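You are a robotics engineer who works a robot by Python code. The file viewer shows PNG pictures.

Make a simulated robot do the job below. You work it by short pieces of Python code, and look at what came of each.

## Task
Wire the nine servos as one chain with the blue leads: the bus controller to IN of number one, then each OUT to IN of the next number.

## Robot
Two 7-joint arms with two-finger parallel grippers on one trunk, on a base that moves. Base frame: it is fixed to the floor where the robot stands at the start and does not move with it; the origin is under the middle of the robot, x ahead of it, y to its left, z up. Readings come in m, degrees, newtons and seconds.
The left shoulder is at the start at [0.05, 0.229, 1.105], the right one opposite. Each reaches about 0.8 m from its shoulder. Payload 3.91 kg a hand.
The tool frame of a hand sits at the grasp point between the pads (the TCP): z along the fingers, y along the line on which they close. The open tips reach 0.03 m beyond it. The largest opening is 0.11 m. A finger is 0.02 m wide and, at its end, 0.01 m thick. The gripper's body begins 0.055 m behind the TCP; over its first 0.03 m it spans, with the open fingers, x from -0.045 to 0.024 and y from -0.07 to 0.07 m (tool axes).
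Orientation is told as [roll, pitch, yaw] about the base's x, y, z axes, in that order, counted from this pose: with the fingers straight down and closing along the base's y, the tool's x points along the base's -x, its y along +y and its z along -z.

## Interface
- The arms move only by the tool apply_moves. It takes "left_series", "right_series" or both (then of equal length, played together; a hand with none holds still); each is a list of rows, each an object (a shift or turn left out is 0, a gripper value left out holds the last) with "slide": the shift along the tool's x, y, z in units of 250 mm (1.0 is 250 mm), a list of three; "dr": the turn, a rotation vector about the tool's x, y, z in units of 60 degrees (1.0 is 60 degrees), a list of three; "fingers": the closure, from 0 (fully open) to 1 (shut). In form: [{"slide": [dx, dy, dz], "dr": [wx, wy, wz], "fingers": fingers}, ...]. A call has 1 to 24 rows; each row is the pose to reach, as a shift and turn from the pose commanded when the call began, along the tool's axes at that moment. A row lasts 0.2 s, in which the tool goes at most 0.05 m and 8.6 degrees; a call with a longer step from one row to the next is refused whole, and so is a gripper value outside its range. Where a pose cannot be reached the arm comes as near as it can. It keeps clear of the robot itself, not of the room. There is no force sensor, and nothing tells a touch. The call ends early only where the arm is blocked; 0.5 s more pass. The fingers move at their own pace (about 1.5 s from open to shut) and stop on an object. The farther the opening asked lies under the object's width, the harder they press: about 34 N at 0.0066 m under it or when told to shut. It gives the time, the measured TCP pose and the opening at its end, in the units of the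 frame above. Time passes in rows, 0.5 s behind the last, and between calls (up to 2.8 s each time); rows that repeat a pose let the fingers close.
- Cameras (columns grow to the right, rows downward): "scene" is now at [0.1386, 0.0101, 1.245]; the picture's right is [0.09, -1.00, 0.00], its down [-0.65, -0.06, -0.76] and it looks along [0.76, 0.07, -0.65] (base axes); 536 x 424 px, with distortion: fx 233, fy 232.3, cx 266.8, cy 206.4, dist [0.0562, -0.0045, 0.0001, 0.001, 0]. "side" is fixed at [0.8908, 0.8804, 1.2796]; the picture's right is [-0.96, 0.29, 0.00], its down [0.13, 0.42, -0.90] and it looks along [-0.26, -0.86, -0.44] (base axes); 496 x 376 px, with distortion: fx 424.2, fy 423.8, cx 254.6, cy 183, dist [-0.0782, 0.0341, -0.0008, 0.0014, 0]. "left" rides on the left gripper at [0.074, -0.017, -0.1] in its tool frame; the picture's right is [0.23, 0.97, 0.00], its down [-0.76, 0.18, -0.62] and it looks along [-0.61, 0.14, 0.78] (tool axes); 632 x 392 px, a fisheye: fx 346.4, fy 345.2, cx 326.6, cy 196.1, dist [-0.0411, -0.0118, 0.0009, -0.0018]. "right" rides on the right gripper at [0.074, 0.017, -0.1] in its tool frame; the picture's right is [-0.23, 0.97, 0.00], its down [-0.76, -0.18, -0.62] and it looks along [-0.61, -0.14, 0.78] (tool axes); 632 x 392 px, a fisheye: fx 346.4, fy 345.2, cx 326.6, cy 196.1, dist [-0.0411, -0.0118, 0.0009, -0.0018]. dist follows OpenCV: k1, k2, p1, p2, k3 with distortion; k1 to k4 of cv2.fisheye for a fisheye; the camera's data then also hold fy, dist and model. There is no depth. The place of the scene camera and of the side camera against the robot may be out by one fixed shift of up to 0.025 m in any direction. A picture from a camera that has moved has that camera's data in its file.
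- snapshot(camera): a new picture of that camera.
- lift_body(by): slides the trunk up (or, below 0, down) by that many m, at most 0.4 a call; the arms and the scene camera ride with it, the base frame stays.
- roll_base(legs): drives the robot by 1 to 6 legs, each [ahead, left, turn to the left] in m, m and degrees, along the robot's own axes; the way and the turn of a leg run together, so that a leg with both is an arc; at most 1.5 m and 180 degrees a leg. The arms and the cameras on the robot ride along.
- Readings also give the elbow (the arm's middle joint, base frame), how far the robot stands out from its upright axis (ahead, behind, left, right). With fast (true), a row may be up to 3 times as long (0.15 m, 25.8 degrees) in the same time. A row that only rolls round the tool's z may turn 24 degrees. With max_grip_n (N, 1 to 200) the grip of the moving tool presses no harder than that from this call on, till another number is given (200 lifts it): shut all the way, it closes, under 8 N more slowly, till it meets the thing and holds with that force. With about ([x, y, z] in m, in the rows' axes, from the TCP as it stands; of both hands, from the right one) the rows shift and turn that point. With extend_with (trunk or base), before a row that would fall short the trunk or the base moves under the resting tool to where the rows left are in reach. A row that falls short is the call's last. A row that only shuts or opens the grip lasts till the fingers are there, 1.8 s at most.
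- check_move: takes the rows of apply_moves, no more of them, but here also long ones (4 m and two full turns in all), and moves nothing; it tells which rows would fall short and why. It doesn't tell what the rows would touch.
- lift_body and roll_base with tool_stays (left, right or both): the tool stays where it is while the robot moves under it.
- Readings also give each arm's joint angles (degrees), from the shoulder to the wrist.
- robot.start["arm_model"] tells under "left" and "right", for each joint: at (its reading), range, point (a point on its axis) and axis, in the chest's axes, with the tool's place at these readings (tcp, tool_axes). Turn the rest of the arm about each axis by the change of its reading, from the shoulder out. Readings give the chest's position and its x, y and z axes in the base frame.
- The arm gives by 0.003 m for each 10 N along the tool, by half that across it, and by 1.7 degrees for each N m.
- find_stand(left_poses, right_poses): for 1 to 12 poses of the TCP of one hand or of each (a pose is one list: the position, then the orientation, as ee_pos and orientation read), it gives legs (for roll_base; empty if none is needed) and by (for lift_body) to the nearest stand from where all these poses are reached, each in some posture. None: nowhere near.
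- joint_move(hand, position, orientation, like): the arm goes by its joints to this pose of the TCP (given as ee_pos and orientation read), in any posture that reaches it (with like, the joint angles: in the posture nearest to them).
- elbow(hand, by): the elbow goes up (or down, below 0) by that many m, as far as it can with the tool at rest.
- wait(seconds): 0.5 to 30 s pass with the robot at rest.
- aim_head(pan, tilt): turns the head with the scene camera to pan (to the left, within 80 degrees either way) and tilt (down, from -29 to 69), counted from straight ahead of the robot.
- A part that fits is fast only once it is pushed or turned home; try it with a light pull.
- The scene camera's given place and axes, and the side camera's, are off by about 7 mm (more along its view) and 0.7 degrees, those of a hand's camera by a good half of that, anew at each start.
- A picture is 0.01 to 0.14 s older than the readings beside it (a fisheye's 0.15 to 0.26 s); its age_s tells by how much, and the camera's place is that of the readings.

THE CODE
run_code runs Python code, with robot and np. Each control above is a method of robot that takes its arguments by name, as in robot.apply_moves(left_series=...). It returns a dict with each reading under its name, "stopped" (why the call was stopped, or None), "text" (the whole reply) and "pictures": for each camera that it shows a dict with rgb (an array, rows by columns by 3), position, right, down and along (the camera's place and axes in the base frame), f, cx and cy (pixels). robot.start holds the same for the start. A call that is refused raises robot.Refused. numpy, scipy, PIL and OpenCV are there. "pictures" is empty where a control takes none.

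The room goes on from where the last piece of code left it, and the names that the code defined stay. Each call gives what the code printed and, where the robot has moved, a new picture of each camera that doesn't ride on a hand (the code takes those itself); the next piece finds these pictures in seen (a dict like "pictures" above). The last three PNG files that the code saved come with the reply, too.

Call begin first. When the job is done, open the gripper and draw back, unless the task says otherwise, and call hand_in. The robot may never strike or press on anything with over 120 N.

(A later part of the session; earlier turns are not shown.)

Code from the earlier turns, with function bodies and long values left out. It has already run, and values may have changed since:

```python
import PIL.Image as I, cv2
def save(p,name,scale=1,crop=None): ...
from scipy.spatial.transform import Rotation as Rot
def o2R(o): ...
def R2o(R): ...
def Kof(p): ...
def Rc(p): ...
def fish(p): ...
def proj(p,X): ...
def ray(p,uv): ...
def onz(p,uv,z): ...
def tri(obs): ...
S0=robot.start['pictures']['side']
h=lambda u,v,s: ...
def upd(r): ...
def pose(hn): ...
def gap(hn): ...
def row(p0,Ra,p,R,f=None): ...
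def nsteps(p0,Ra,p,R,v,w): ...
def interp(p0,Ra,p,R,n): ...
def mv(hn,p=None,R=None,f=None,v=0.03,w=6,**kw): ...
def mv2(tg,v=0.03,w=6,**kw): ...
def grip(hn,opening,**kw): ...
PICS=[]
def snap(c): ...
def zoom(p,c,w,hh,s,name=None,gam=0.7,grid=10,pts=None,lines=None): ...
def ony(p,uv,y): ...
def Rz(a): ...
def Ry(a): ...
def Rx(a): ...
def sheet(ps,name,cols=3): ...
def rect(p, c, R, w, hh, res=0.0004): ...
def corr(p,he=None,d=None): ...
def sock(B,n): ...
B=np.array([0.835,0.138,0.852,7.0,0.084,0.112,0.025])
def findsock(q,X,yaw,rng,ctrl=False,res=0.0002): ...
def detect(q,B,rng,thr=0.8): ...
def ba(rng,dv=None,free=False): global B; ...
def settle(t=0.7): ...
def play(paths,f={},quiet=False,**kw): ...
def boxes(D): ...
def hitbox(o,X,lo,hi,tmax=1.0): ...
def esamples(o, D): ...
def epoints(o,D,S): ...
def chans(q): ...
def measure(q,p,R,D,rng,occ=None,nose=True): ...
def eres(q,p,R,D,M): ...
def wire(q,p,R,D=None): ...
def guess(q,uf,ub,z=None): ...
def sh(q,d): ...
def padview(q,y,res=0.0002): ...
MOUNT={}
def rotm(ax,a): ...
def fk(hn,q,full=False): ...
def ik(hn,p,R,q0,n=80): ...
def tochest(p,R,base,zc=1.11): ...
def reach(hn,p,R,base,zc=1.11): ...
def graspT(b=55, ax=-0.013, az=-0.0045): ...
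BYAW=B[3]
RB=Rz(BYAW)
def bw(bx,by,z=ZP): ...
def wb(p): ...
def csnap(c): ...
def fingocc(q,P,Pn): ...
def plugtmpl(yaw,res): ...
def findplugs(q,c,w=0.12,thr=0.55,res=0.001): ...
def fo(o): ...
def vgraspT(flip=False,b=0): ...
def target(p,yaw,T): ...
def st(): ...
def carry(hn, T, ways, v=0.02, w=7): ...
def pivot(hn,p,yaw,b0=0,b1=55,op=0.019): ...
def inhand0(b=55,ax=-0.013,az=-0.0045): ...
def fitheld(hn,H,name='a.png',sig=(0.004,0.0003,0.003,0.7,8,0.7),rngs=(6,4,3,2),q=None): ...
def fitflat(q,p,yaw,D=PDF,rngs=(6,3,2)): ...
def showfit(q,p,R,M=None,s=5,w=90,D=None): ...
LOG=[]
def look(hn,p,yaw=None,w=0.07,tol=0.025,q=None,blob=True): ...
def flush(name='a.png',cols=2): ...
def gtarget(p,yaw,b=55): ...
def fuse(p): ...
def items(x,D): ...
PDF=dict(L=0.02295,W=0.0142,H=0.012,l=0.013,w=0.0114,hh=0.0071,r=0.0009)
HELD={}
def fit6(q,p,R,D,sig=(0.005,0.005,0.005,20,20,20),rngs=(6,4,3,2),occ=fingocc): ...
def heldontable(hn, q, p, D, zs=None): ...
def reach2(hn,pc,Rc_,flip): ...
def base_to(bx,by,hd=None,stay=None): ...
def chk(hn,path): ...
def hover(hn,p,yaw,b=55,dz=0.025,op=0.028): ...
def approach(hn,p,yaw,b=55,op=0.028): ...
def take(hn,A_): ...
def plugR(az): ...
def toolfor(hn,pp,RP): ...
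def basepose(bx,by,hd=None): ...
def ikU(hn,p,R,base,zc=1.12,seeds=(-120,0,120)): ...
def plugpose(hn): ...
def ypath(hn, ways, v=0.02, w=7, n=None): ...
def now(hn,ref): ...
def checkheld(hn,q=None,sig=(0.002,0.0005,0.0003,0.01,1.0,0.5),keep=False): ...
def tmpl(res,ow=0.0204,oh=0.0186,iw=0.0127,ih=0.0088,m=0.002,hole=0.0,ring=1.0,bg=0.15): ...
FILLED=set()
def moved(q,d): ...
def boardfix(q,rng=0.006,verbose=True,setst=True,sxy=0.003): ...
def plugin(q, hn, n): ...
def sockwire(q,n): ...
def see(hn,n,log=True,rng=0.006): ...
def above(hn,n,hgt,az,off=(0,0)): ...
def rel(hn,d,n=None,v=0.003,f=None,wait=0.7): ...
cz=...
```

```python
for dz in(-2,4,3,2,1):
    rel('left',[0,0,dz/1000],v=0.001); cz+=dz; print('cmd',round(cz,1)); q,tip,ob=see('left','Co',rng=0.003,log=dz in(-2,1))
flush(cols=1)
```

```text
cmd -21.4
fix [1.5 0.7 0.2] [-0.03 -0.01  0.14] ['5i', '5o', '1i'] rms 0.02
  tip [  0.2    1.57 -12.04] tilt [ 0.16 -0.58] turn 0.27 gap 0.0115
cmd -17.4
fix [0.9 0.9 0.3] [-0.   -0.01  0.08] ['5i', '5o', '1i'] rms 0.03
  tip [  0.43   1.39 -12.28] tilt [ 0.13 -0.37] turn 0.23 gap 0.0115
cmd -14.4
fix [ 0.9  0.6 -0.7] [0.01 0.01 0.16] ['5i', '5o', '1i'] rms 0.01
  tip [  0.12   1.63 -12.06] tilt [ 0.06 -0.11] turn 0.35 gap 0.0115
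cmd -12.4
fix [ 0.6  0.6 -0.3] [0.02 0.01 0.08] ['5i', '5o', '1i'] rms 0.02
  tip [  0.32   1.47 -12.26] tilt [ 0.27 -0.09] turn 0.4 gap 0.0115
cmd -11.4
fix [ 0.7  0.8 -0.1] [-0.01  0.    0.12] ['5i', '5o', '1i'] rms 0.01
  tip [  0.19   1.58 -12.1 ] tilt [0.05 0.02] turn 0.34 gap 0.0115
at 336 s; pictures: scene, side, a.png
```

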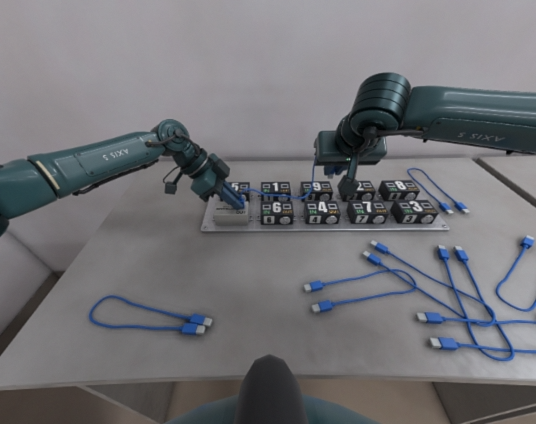

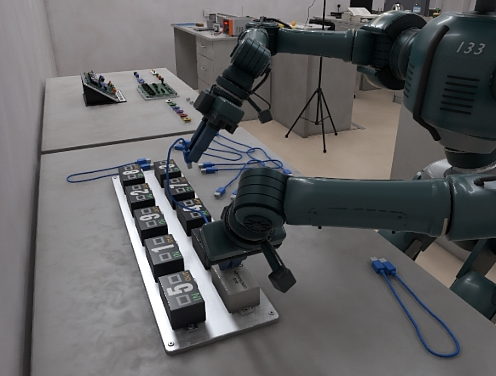

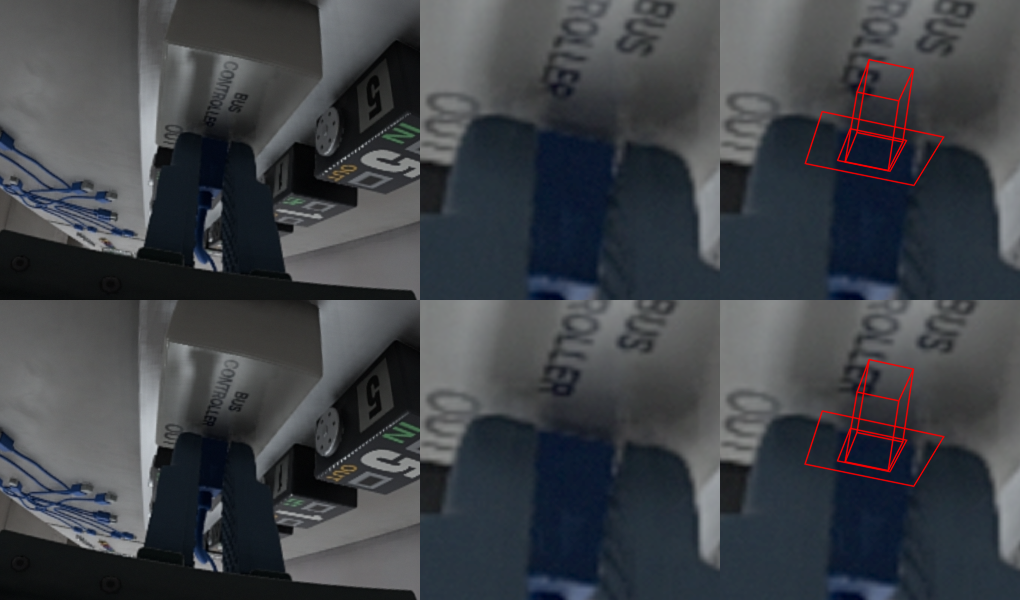

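```python
rel('left',[0,0,-0.003],v=0.001); grip('left',0.024); settle(0.5)
p,R=pose('left'); mv('left',p-R[:,2]*0.03+R[:,0]*0.008,R,v=0.008); FILLED.add('Co'); hl=HELD.pop('left')
def seated(q,n,side=False,az=None):
    # fit the plug standing in socket n: returns height of the body's face over the top, offsets
    R=plugR(BYAW+180); p,R2,e,M=fit6(q,sock(B,n),R,PDF,sig=(0.004,0.0002,0.0002,1,1,1),rngs=(5,3,2))
    print('seat',n,(RB.T@(p-sock(B,n))*1000).round(2),'err',round(e,2),len(M))
    c=proj(q,sock(B,n)+[0,0,0.01])[0]; LOG.append(np.hstack([zoom(q,c,100,100,3,grid=0),zoom(q,c,100,100,3,grid=0,lines=wire(q,sock(B,n),R,PDF)[:12],pts=[m[1] for m in M])]))
q,ob=boardfix(csnap('left')); seated(q,'Co')
p,R=pose('left'); mv('left',p+[-0.03,0.06,0.07],R,v=0.02); mv('left',[0.66,0.52,1.02],o2R([0,-10,220]),v=0.03)
mv('right',*above('right','1i',0.07,180,(0,-0.03)),v=0.02); mv('right',*above('right','1i',0.012,180),v=0.015)
q,tip,ob=see('right','1i'); save(q,'b.png',2); flush('a.png',1) if False else None
for i,x in enumerate(LOG): LOG[i]=np.pad(x,((0,0),(0,1020-x.shape[1]),(0,0)))
flush(cols=1)
```

```text
fix [-0.   0.4 -0.1] [-0.01  0.    0.12] ['5i', '5o', '1i'] rms 0.01
seat Co [-0.25  0.18  1.  ] err 0.35 70
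SHORT left 0.0037 0.6
fix [-0.2  0.3  0.4] [-0.05  0.08  0.04] ['4i', '5i', '1i', '1o', '9i', '9o', '2i'] rms 0.08
  tip [-0.08 -0.99 11.81] tilt [-0.41  0.04] turn 0.13 gap 0.0138
at 351 s; pictures: scene, side, b.png, a.png
```

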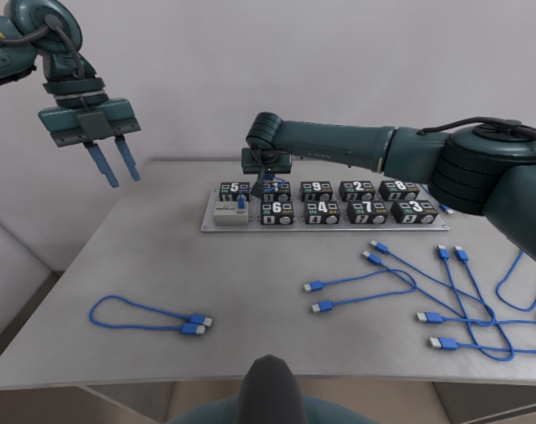

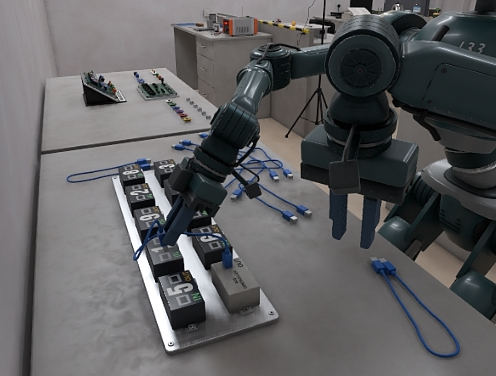

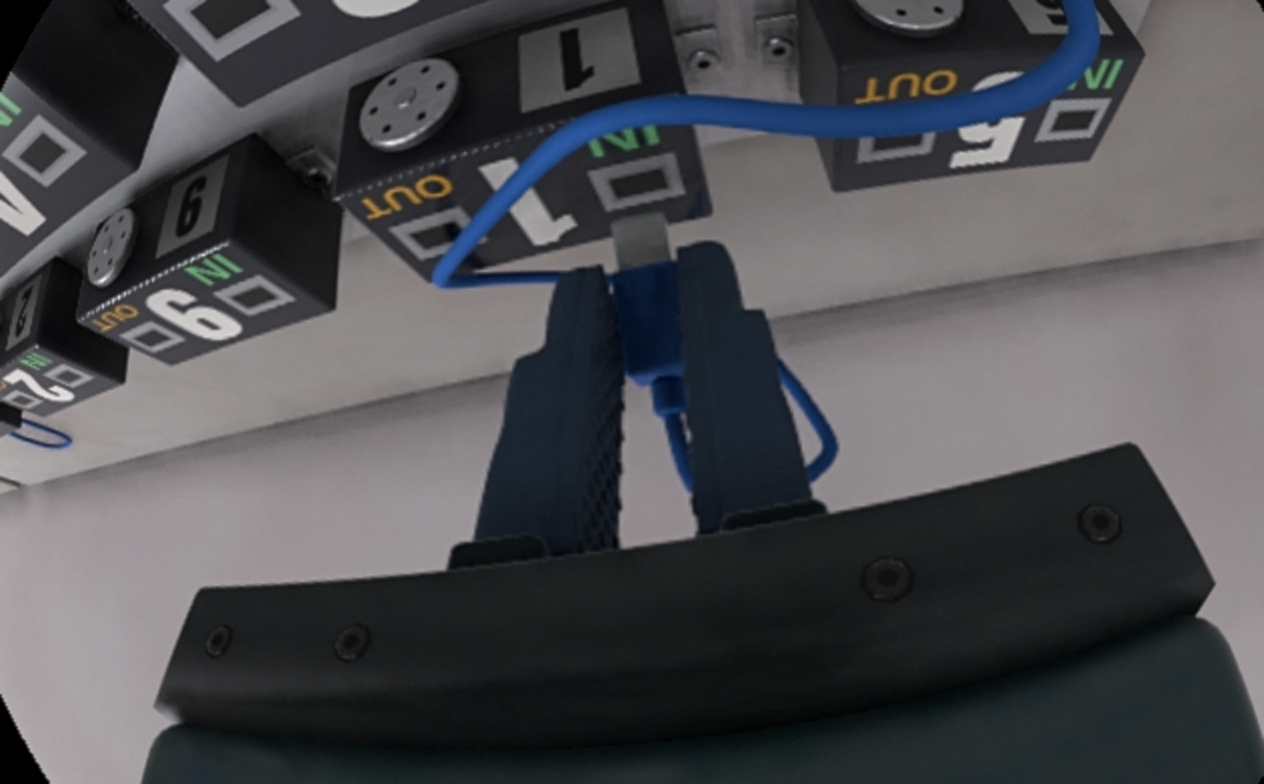

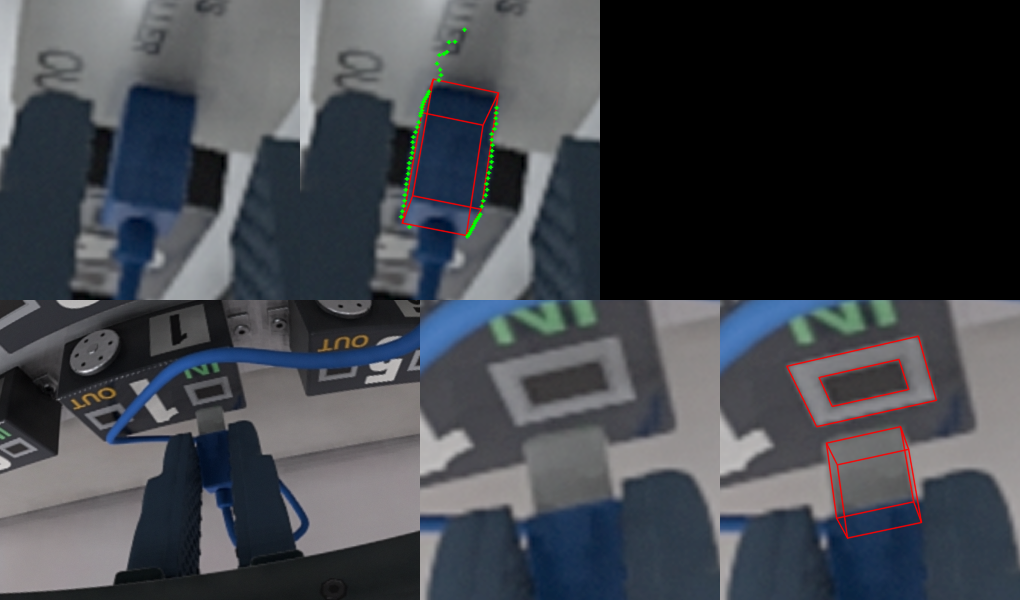

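```python
def flush(name='a.png',cols=2):
    if LOG:
        W=max(x.shape[1] for x in LOG); Hh=max(x.shape[0] for x in LOG)
        sheet([np.pad(x,((0,Hh-x.shape[0]),(0,W-x.shape[1]),(0,0))) for x in LOG],name,min(cols,len(LOG))); LOG.clear()
rel('right',[-tip[0]/1000,-tip[1]/1000,0.004-tip[2]/1000]); q,tip,ob=see('right','1i')
mv('left',bw(0.03,0.36,0.98),o2R([0,-20,277]),f=0); mv('left',bw(0.04,0.31,0.905),o2R([0,-38,277]))
ql,ob=boardfix(csnap('left')); hp,hR,D=HELD['right']; c=proj(ql,sock(B,'1i')+[0,0,0.01])[0]
sheet([zoom(ql,c,70,70,8,grid=0),zoom(ql,c,70,70,8,grid=0,lines=sockwire(ql,'1i')+wire(ql,q['tp']+q['tR']@hp,q['tR']@hR,D)[12:])],'b.png',2); save(ql,'c.png',1.5); flush(cols=1)
```

```text
fix [-0.2  0.2 -0.2] [-0.01  0.    0.02] ['1o', '9i', '9o', '2i'] rms 0.02
  tip [0.17 0.67 4.41] tilt [-0.35  0.04] turn 0.14 gap 0.0138
right_elbow: [0.5879, 0.0113, 1.0881]
left joints allow a turn about the tool's z of: [260.0, -80.0]
trunk travel left (down, up): [-0.338, 0.165]
robot x, y, heading: [0.2046, 0.2062, 6.9]
stands out: [0.727, 0.295, 0.34, 0.303]
chest position: [0.2035, 0.2065, 1.1176]
chest axes: [[0.9928, 0.1195, 0.0001], [-0.1195, 0.9928, 0.0], [-0.0001, 0.0, 1.0]]
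head pan, tilt: [0.1, 42.0]
SHORT left 0.024 4.3
no sockets seen
at 358 s; pictures: scene, side, b.png, c.png, a.png
```

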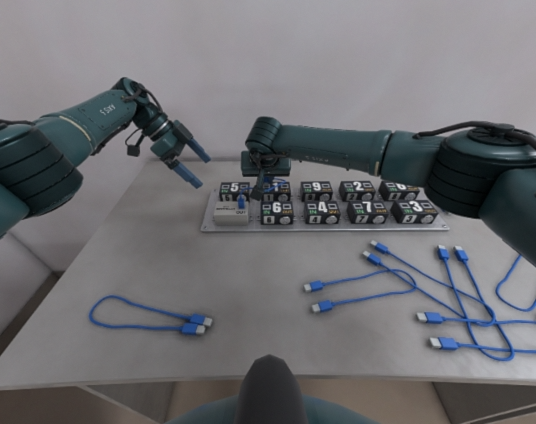

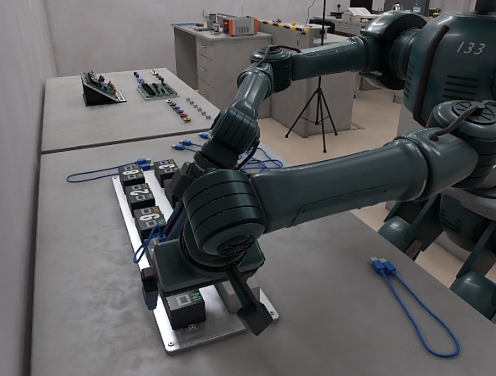

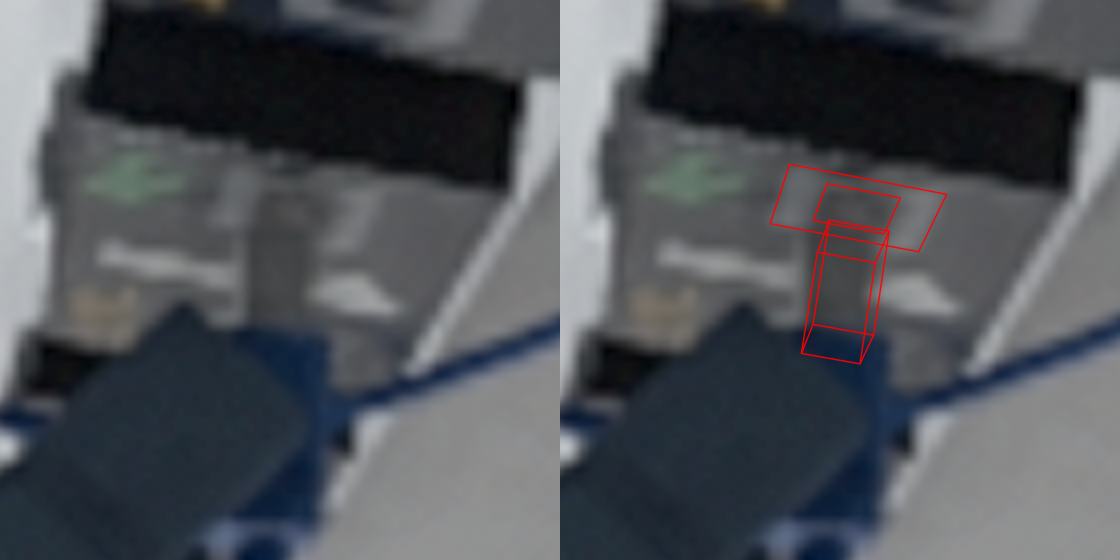

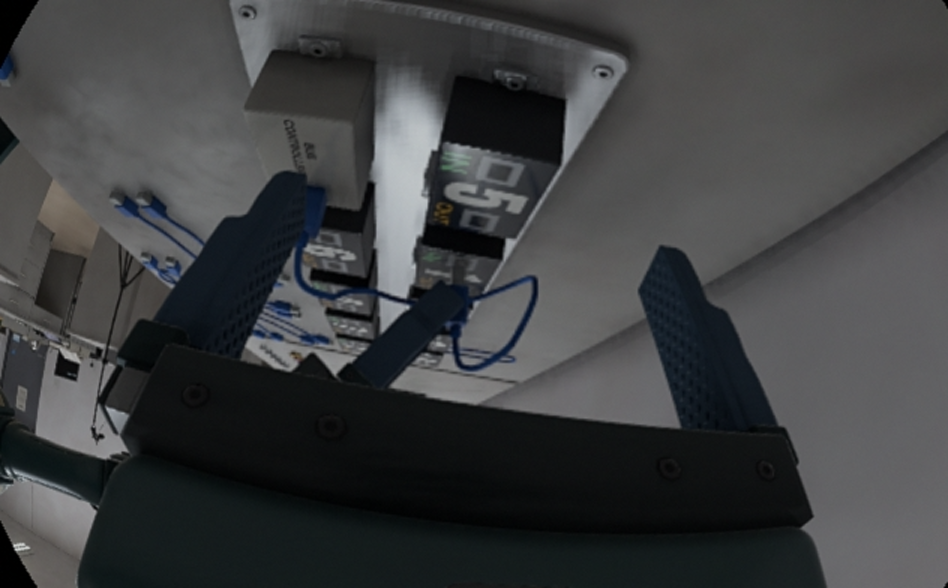

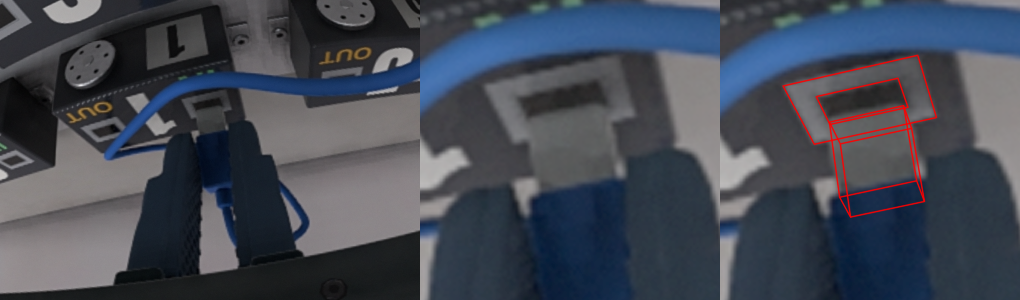

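```python
pp_,RR_=q['tp']+q['tR']@hp,q['tR']@hR
def occ2(qq,P,Pn):
    z=dict(q); z['position']=qq['position']; return fingocc(z,P,Pn)
c=proj(ql,sock(B,'1i')+[0,0,0.025])[0]
fw=[]
for g in(-1,1):
    u=proj(ql,[q['tp']+q['tR']@np.array([x,g*0.0169,z]) for x,z in((-0.01,0),(-0.01,0.03),(0.01,0.03),(0.01,0))]); fw+=[(u[i],u[i+1]) for i in range(3)]
p2,R2,e,M=fit6(ql,pp_,RR_,PDF,sig=(0.001,0.0002,0.002,0.1,8,0.1),rngs=(2,2,2),occ=occ2)
print(RR_.T@(p2-pp_)*1000,Rot.from_matrix(RR_.T@R2).as_rotvec(degrees=True),e,len(M))
sheet([zoom(ql,c,70,80,10,grid=0,gam=0.5),zoom(ql,c,70,80,10,grid=0,gam=0.5,lines=wire(ql,pp_,RR_,D)+fw,pts=[m[1] for m in M])],'b.png',2)
```

```text
[-0.0629 -0.0121  0.1631] [-0.0026 -6.2691  0.0011] 0.21468595184543698 60
at 358 s; pictures: b.png
```

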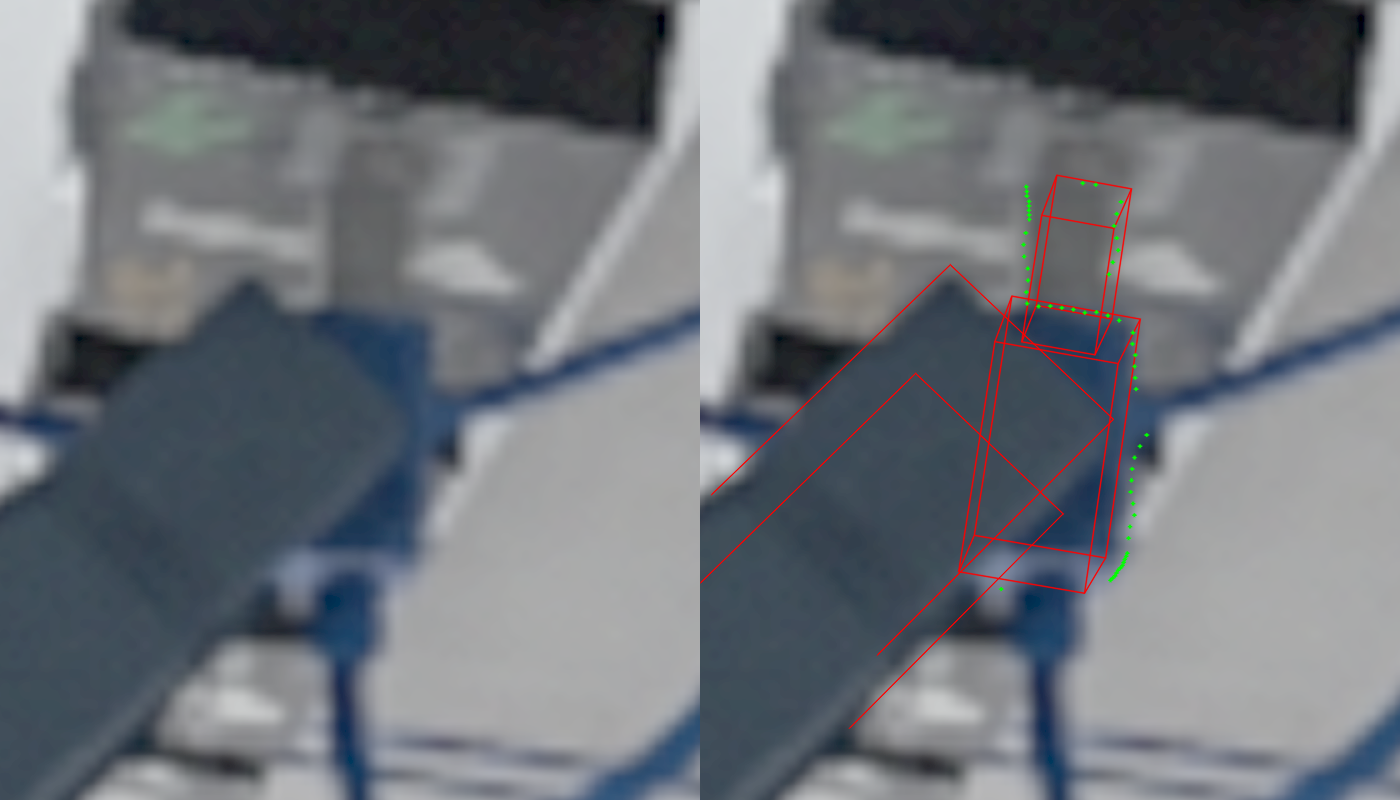

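```python
rp=[p for p in PICS if p['cam']=='right' and p['gap']<0.0145]
print([(p['id'],p['gap']) for p in rp])
sel=[p for p in rp if p['id']>100][:1]+rp[-3:-2]+rp[-1:]
sheet([zoom(p,(325,155),70,120,8,grid=10,gam=0.55) for p in sel],'a.png',3)
```

```text
[(104, 0.0138), (110, 0.0138), (132, 0.0138), (133, 0.0138)]
at 358 s; pictures: a.png
```

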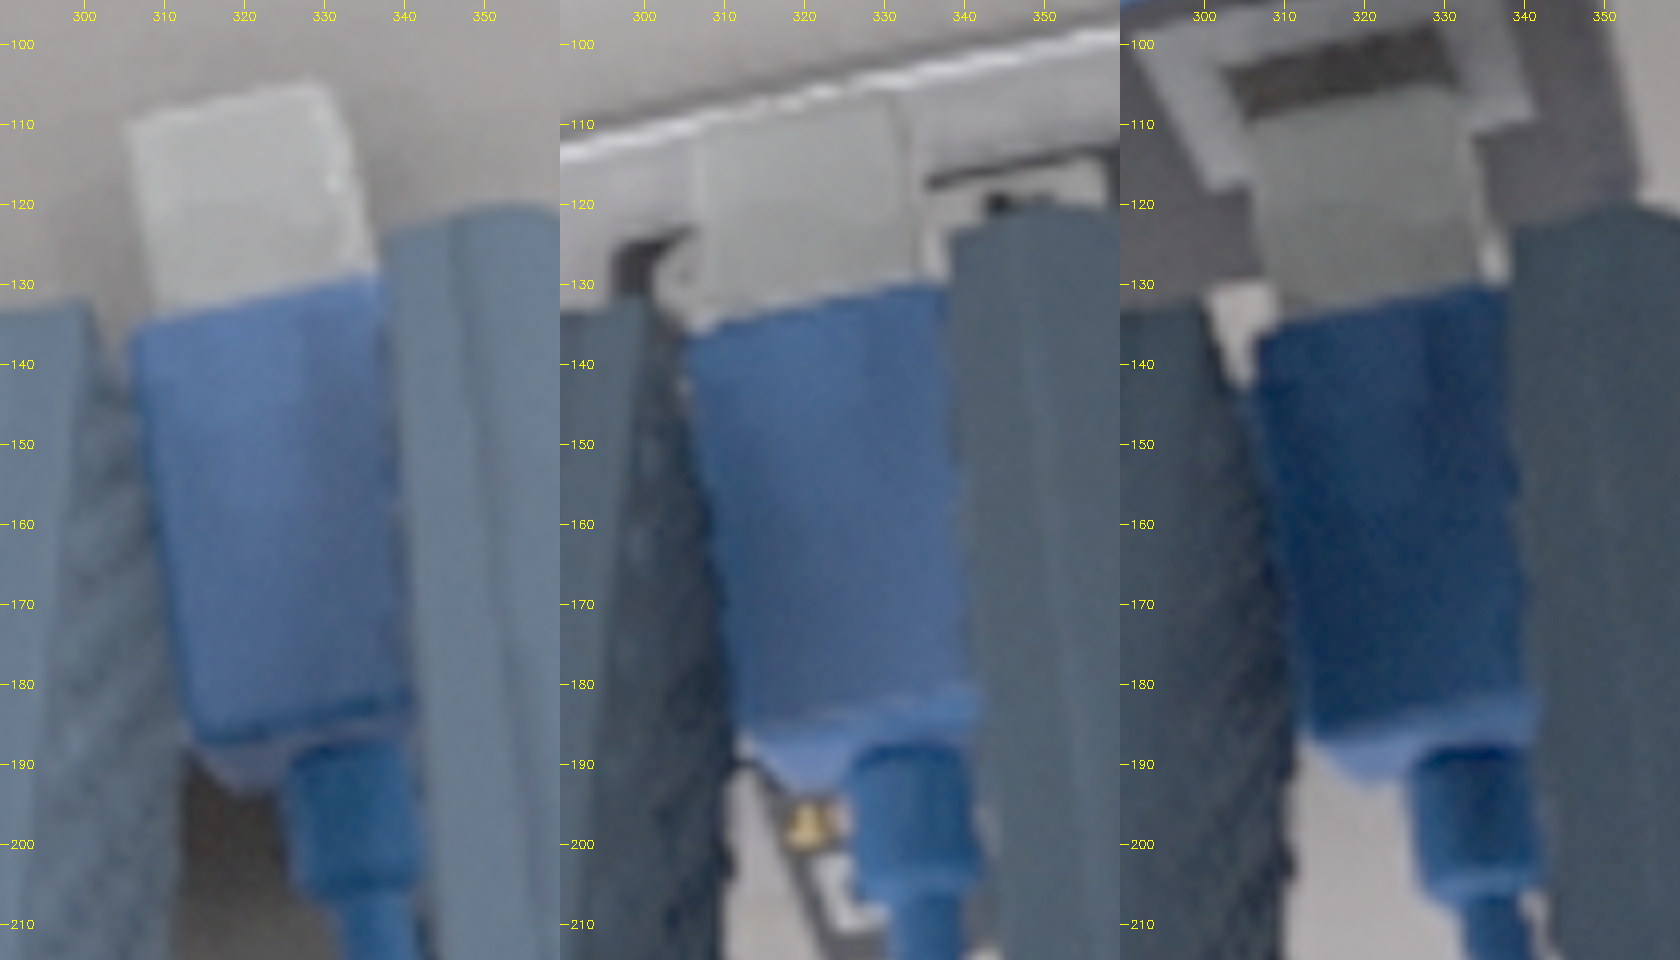

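```python
HELD['right']=(hp+hR@[0,0,0.0001],hR@Ry(-5.8),D)
checkheld('right',sig=(0.002,0.0005,1e-5,0.01,0.01,0.5),keep=True); LOG.clear()
boardfix(csnap('right')); mv('right',*above('right','1i',0.006,180),v=0.003,w=2)
q,tip,ob=see('right','1i'); rel('right',[-tip[0]/1000,-tip[1]/1000,0.003-tip[2]/1000]); q,tip,ob=see('right','1i')
hp,hR,D=HELD['right']; pp_,RR_=q['tp']+q['tR']@hp,q['tR']@hR; ql=csnap('left'); c=proj(ql,sock(B,'1i')+[0,0,0.02])[0]
sheet([zoom(ql,c,60,70,9,grid=0,gam=0.5),zoom(ql,c,60,70,9,grid=0,gam=0.5,lines=wire(ql,pp_,RR_,D)+sockwire(ql,'1i'))],'b.png',2); flush(cols=1)
```

```text
check right shift [0.3293 0.3012 0.0004] rot [-0.  -0.  -1.3] err 0.35 37 gap 0.0138
fix [-0.1  0.1 -0. ] [ 0.    0.   -0.01] ['1o', '9i', '9o', '2i'] rms 0.01
fix [-0.4  0.2  0.1] [-0.07 -0.   -0.01] ['6o', '5o', '1o', '9i', '9o', '2i'] rms 0.08
  tip [-0.73 -0.77  6.07] tilt [ 0.02 -0.18] turn 0.04 gap 0.0138
fix [ 0.7 -0.2 -0.7] [-0.02  0.01  0.01] ['6o', '5o', '1o', '9i', '9o', '2i'] rms 0.06
  tip [0.18 0.76 3.06] tilt [ 0.01 -0.18] turn 0.07 gap 0.0138
at 361 s; pictures: scene, side, b.png, a.png
```

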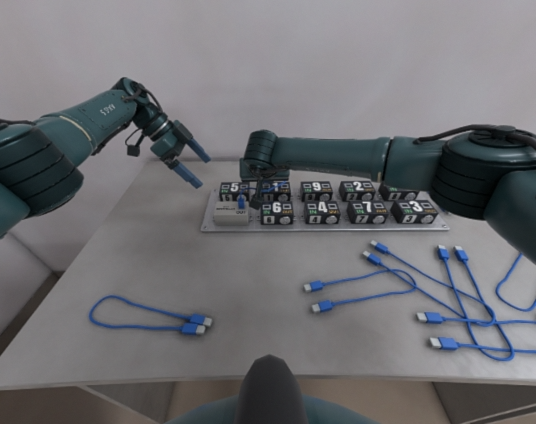

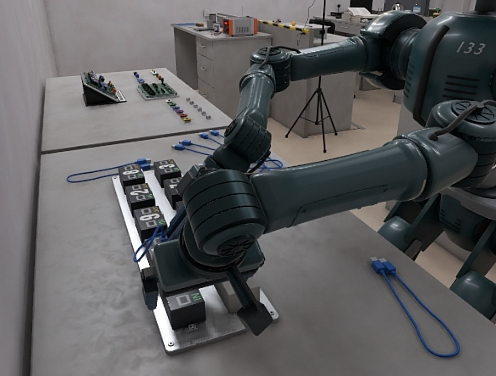

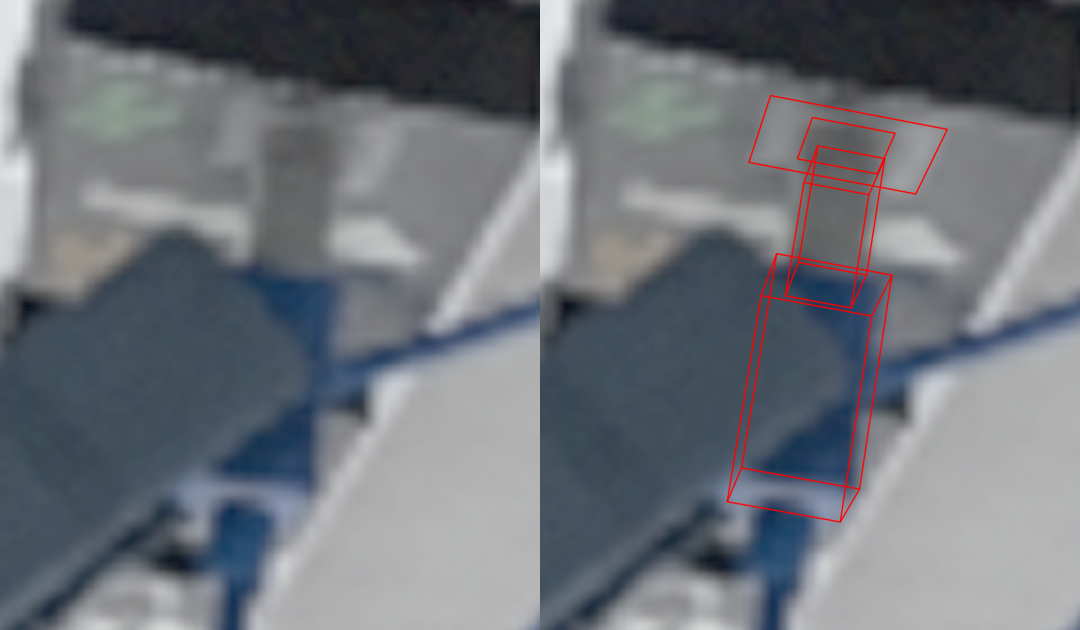

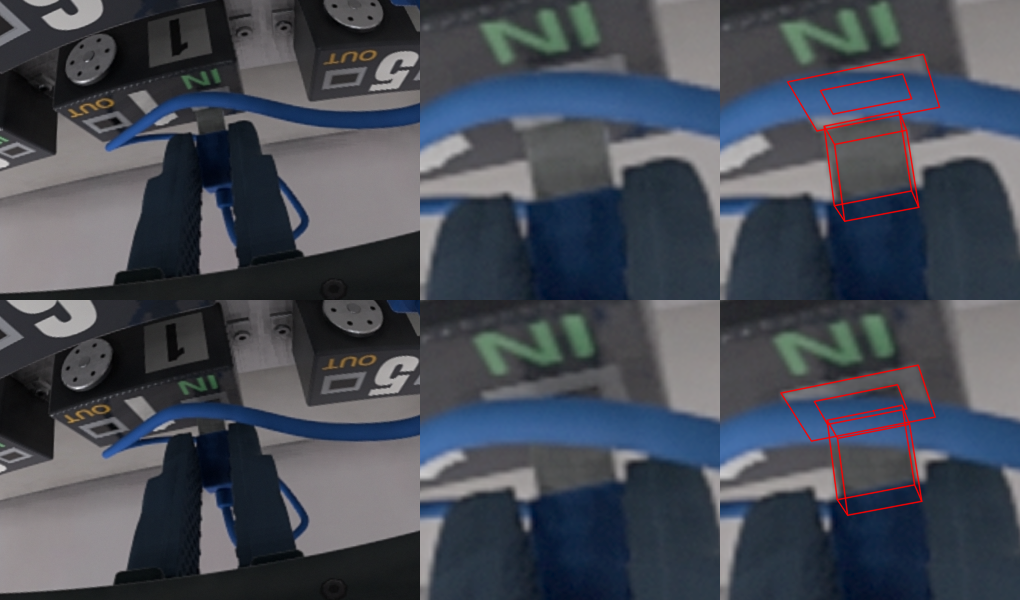

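```python
def square(hn):
    hp,hR,D=HELD[hn]; d=hR[:,0].copy(); d[1]=0; d/=np.linalg.norm(d); y=np.array([0,np.sign(hR[1,1]),0.]); HELD[hn]=(hp,np.stack([d,y,np.cross(d,y)],1),D)
def centre(hn,n,hgt=2.0,off=(0,0),tries=5):
    for k in range(tries):
        q,tip,ob=see(hn,n,log=False,rng=0.003); e=np.array([off[0],off[1],hgt])-tip
        if np.hypot(*e[:2])<0.4 and abs(e[2])<0.9: break
        if k<tries-1: rel(hn,np.r_[e[:2]*0.7,e[2]]/1000,v=0.002)
    return tip
def push(hn,n,tip):
    c=tip.copy(); q=None
    def step(d,log=False):
        nonlocal c,tip,q
        rel(hn,np.array(d)/1000,v=0.001); c=c+d; print('cmd',c.round(1),end=' ')
        q,ob=boardfix(csnap(hn),0.003,verbose=False); tip,tilt,turn=plugin(q,hn,n); print('tip',tip.round(2),'tilt',tilt.round(1),len(ob))
    step([0,0,-2.5-c[2]])
    for k in range(3):
        if tip[2]<-2: break
        step([*(np.clip(tip[:2]-c[:2],-1,1)),-1.5])
    if tip[2]>-2: print('NOT ENTERED'); step([0,0,4-c[2]]); return False,c
    lat=np.clip(tip[:2]-c[:2],-1.5,1.5)*0.7; step([*lat,-5])
    for k in range(10):
        z0=tip[2]; step([0,0,-2.5])
        if tip[2]<-10.3 and z0-tip[2]<0.6 and tip[2]-c[2]>6.5: break
        if tip[2]-c[2]>12: print('LAG LIMIT'); break
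    zh=tip[2]; step([0,0,zh+0.8-c[2]]); ok=zh<-10.3 and tip[2]-zh<0.6; step([0,0,-3.0])
    see(hn,n,rng=0.003); print('HOME' if ok else 'NOT HOME',round(zh,2)); return ok,c
square('right'); print(HELD['right'][0])
boardfix(csnap('right')); mv('right',*above('right','1i',0.003,180),v=0.003,w=1)
tip=centre('right','1i',off=(0.2,0)); ok,c=push('right','1i',tip); flush(cols=1)
```

```text
[ 0.0009 -0.0004  0.0386]
fix [ 0.2  0.1 -0.3] [-0.01  0.01  0.  ] ['6o', '5o', '1o', '9i', '9o', '2i'] rms 0.06
fix [-0.6  0.4 -0.8] [-0.04  0.04 -0.  ] ['6o', '5i', '5o', '1o', '9i', '9o', '2i'] rms 0.08
  tip [-0.58  0.04  3.74] tilt [0.01 0.24] turn -0.14 gap 0.0138
fix [ 0.3  0.2 -0.3] [-0.01  0.03  0.06] ['6o', '5i', '5o', '1o', '9i', '9o', '2i'] rms 0.07
  tip [1.34 0.18 1.59] tilt [0.   0.23] turn -0.14 gap 0.0138
fix [ 0.1 -0.4 -0.8] [-0.04  0.01  0.04] ['6o', '5i', '5o', '1o', '9i', '9o', '2i'] rms 0.07
  tip [0.48 0.06 1.71] tilt [-0.01  0.23] turn -0.16 gap 0.0138
cmd [ 0.5  0.1 -2.5] tip [-0.11  0.05 -1.59] tilt [0.1 0.2] 6
cmd [-0.1  0.1 -4. ] tip [ 0.67 -0.38 -2.96] tilt [0.4 0.2] 6
cmd [ 0.4 -0.3 -9. ] tip [ 0.77 -0.57 -6.73] tilt [0.5 0.3] 6
cmd [  0.4  -0.3 -11.5] tip [ 0.76 -0.55 -7.07] tilt [0.6 0.3] 6
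cmd [  0.4  -0.3 -14. ] tip [ 0.79 -0.47 -8.19] tilt [0.8 0.3] 6
cmd [  0.4  -0.3 -16.5] tip [ 0.79 -0.34 -9.24] tilt [1.  0.3] 6
cmd [  0.4  -0.3 -19. ] tip [  0.8   -0.12 -12.96] tilt [0.9 0.3] 6
cmd [  0.4  -0.3 -21.5] tip [  0.8   -0.13 -12.96] tilt [0.9 0.2] 6
cmd [  0.4  -0.3 -12.2] tip [  0.76  -0.18 -13.04] tilt [0.2 0.2] 6
cmd [  0.4  -0.3 -15.2] tip [  0.77  -0.16 -13.05] tilt [0.4 0.3] 6
fix [-0.1 -0.2 -0.7] [0.06 0.03 0.03] ['6o', '5i', '5o', '1o', '9i', '9o'] rms 0.05
  tip [  0.77  -0.16 -13.05] tilt [0.44 0.26] turn -0.14 gap 0.0138
HOME -12.96
at 382 s; pictures: scene, side, a.png
```

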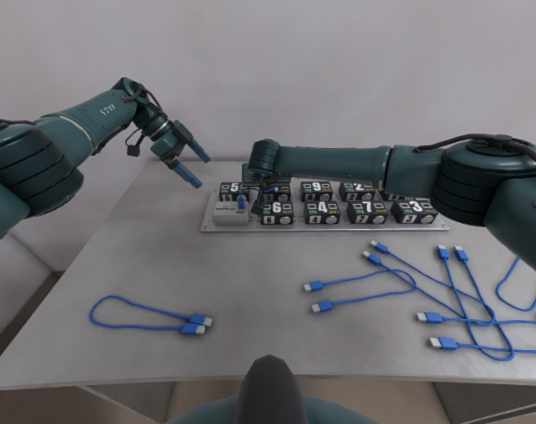

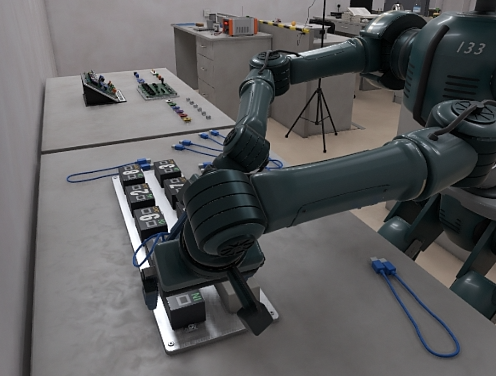

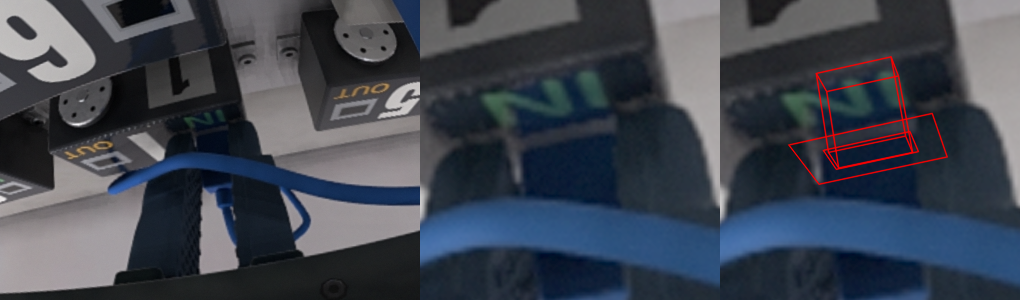

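```python
def release(hn,n,op=0.022):
    grip(hn,op); settle(0.5); p,R=pose(hn); mv(hn,p-R[:,2]*0.035+R[:,0]*0.004,R,v=0.008); FILLED.add(n); HELD.pop(hn)
    q,ob=boardfix(csnap(hn),verbose=False); seated(q,n); p,R=pose(hn); mv(hn,p-R[:,2]*0.04+[0,0,0.04],R,v=0.015)
p,R=pose('left'); mv('left',p+[-0.04,0.03,0.08],R)
release('right','1i')
mv('left',[0.60,0.50,1.02],o2R([0,0,190])); mv('left',[0.58,0.48,1.0],o2R([0,10,110]))
mv('right',bw(-0.02,0.10,1.02),o2R([0,0,7]),f=0); q=csnap('right'); save(q,'b.png',2); flush()
```

```text
seat 1i [-0.13  0.37  0.83] err 0.24 61
SHORT left 0.0043 0.2
at 400 s; pictures: scene, side, b.png, a.png
```

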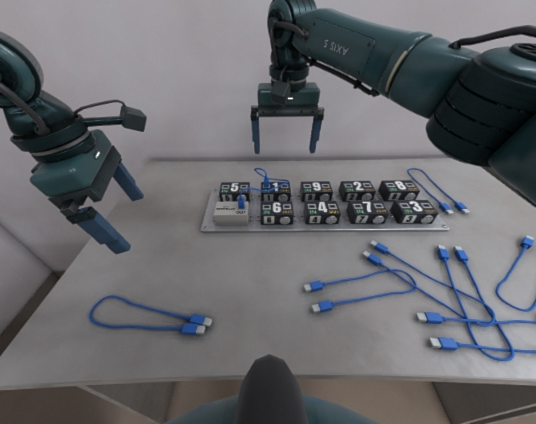

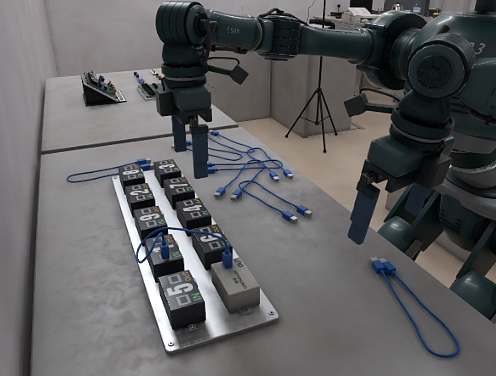

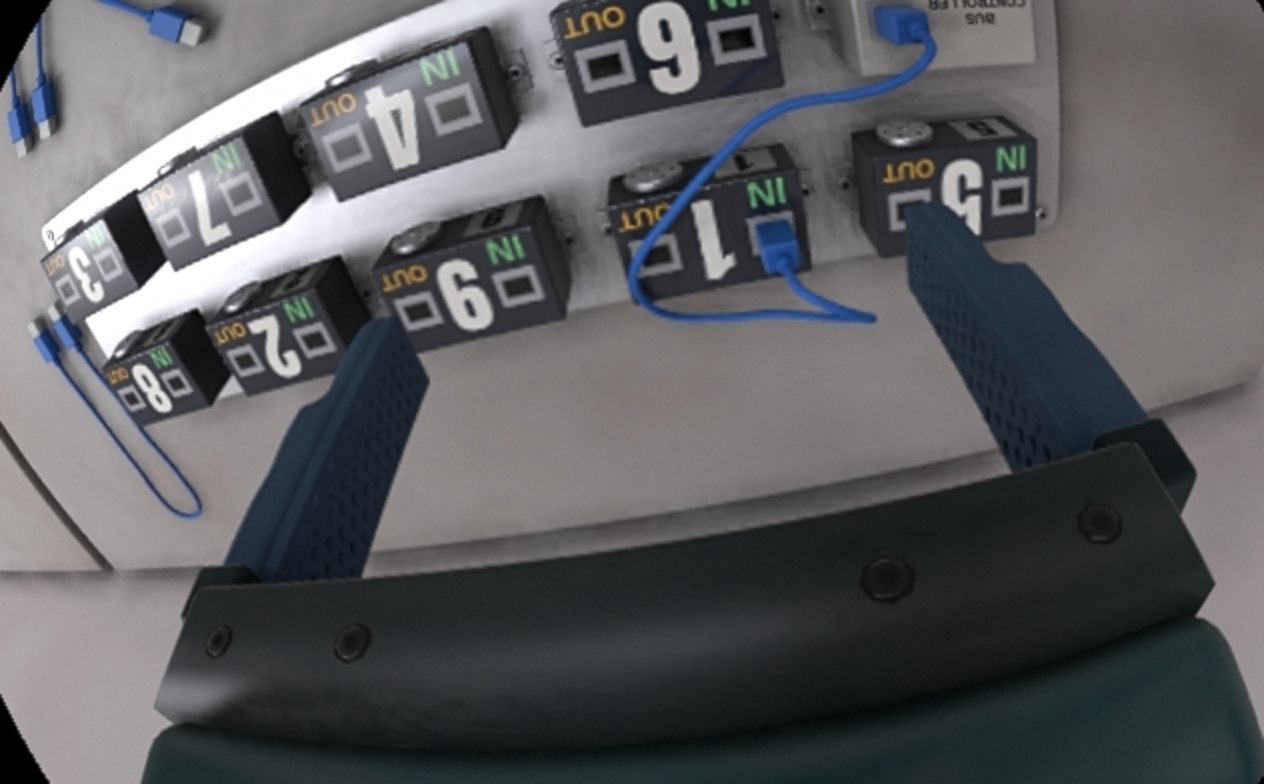

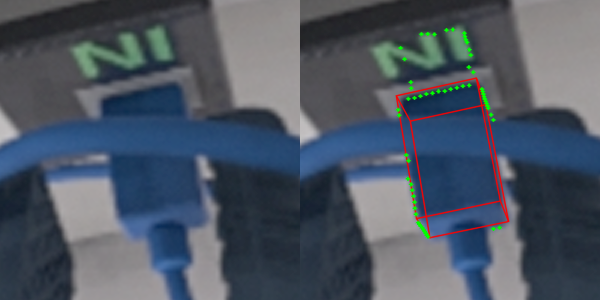

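```python
print(onz(S0,[h(1160,625,3),h(973,455,3),h(1008,403,3),h(915,410,3)],0.0), onz(S0,[h(1208,243,3)],0.8))
mv('right',bw(-0.2,-0.05,1.02),o2R([0,20,-40]))
base_to(-0.70,-0.12)
OV=[]
for bx_,by_ in((-0.25,-0.14),(-0.27,-0.33),(-0.2,-0.48)):
    R=o2R([0,25,-60]); tp=bw(bx_,by_,1.02)-R@MOUNT['right'][0]; mv('right',tp,R); OV.append(csnap('right'))
sheet([cv2.resize(q['rgb'][:260],None,fx=2,fy=2,interpolation=cv2.INTER_CUBIC) for q in OV],'a.png',1)
sc=snap('scene'); I.fromarray(rect(sc,bw(-0.12,-0.15,0.805),RB,1.1,0.6,0.0008)).save('b.png')
```

```text
[[-0.5432 -1.0558  0.    ]
 [-0.5777 -2.0272  0.    ]
 [-0.8613 -2.3835  0.    ]
 [-0.5674 -2.4055  0.    ]] [[-0.4827 -1.0021  0.8   ]]
base [-0.7001 -0.1215] 6.6 0]
at 414 s; pictures: scene, side, a.png, b.png
```

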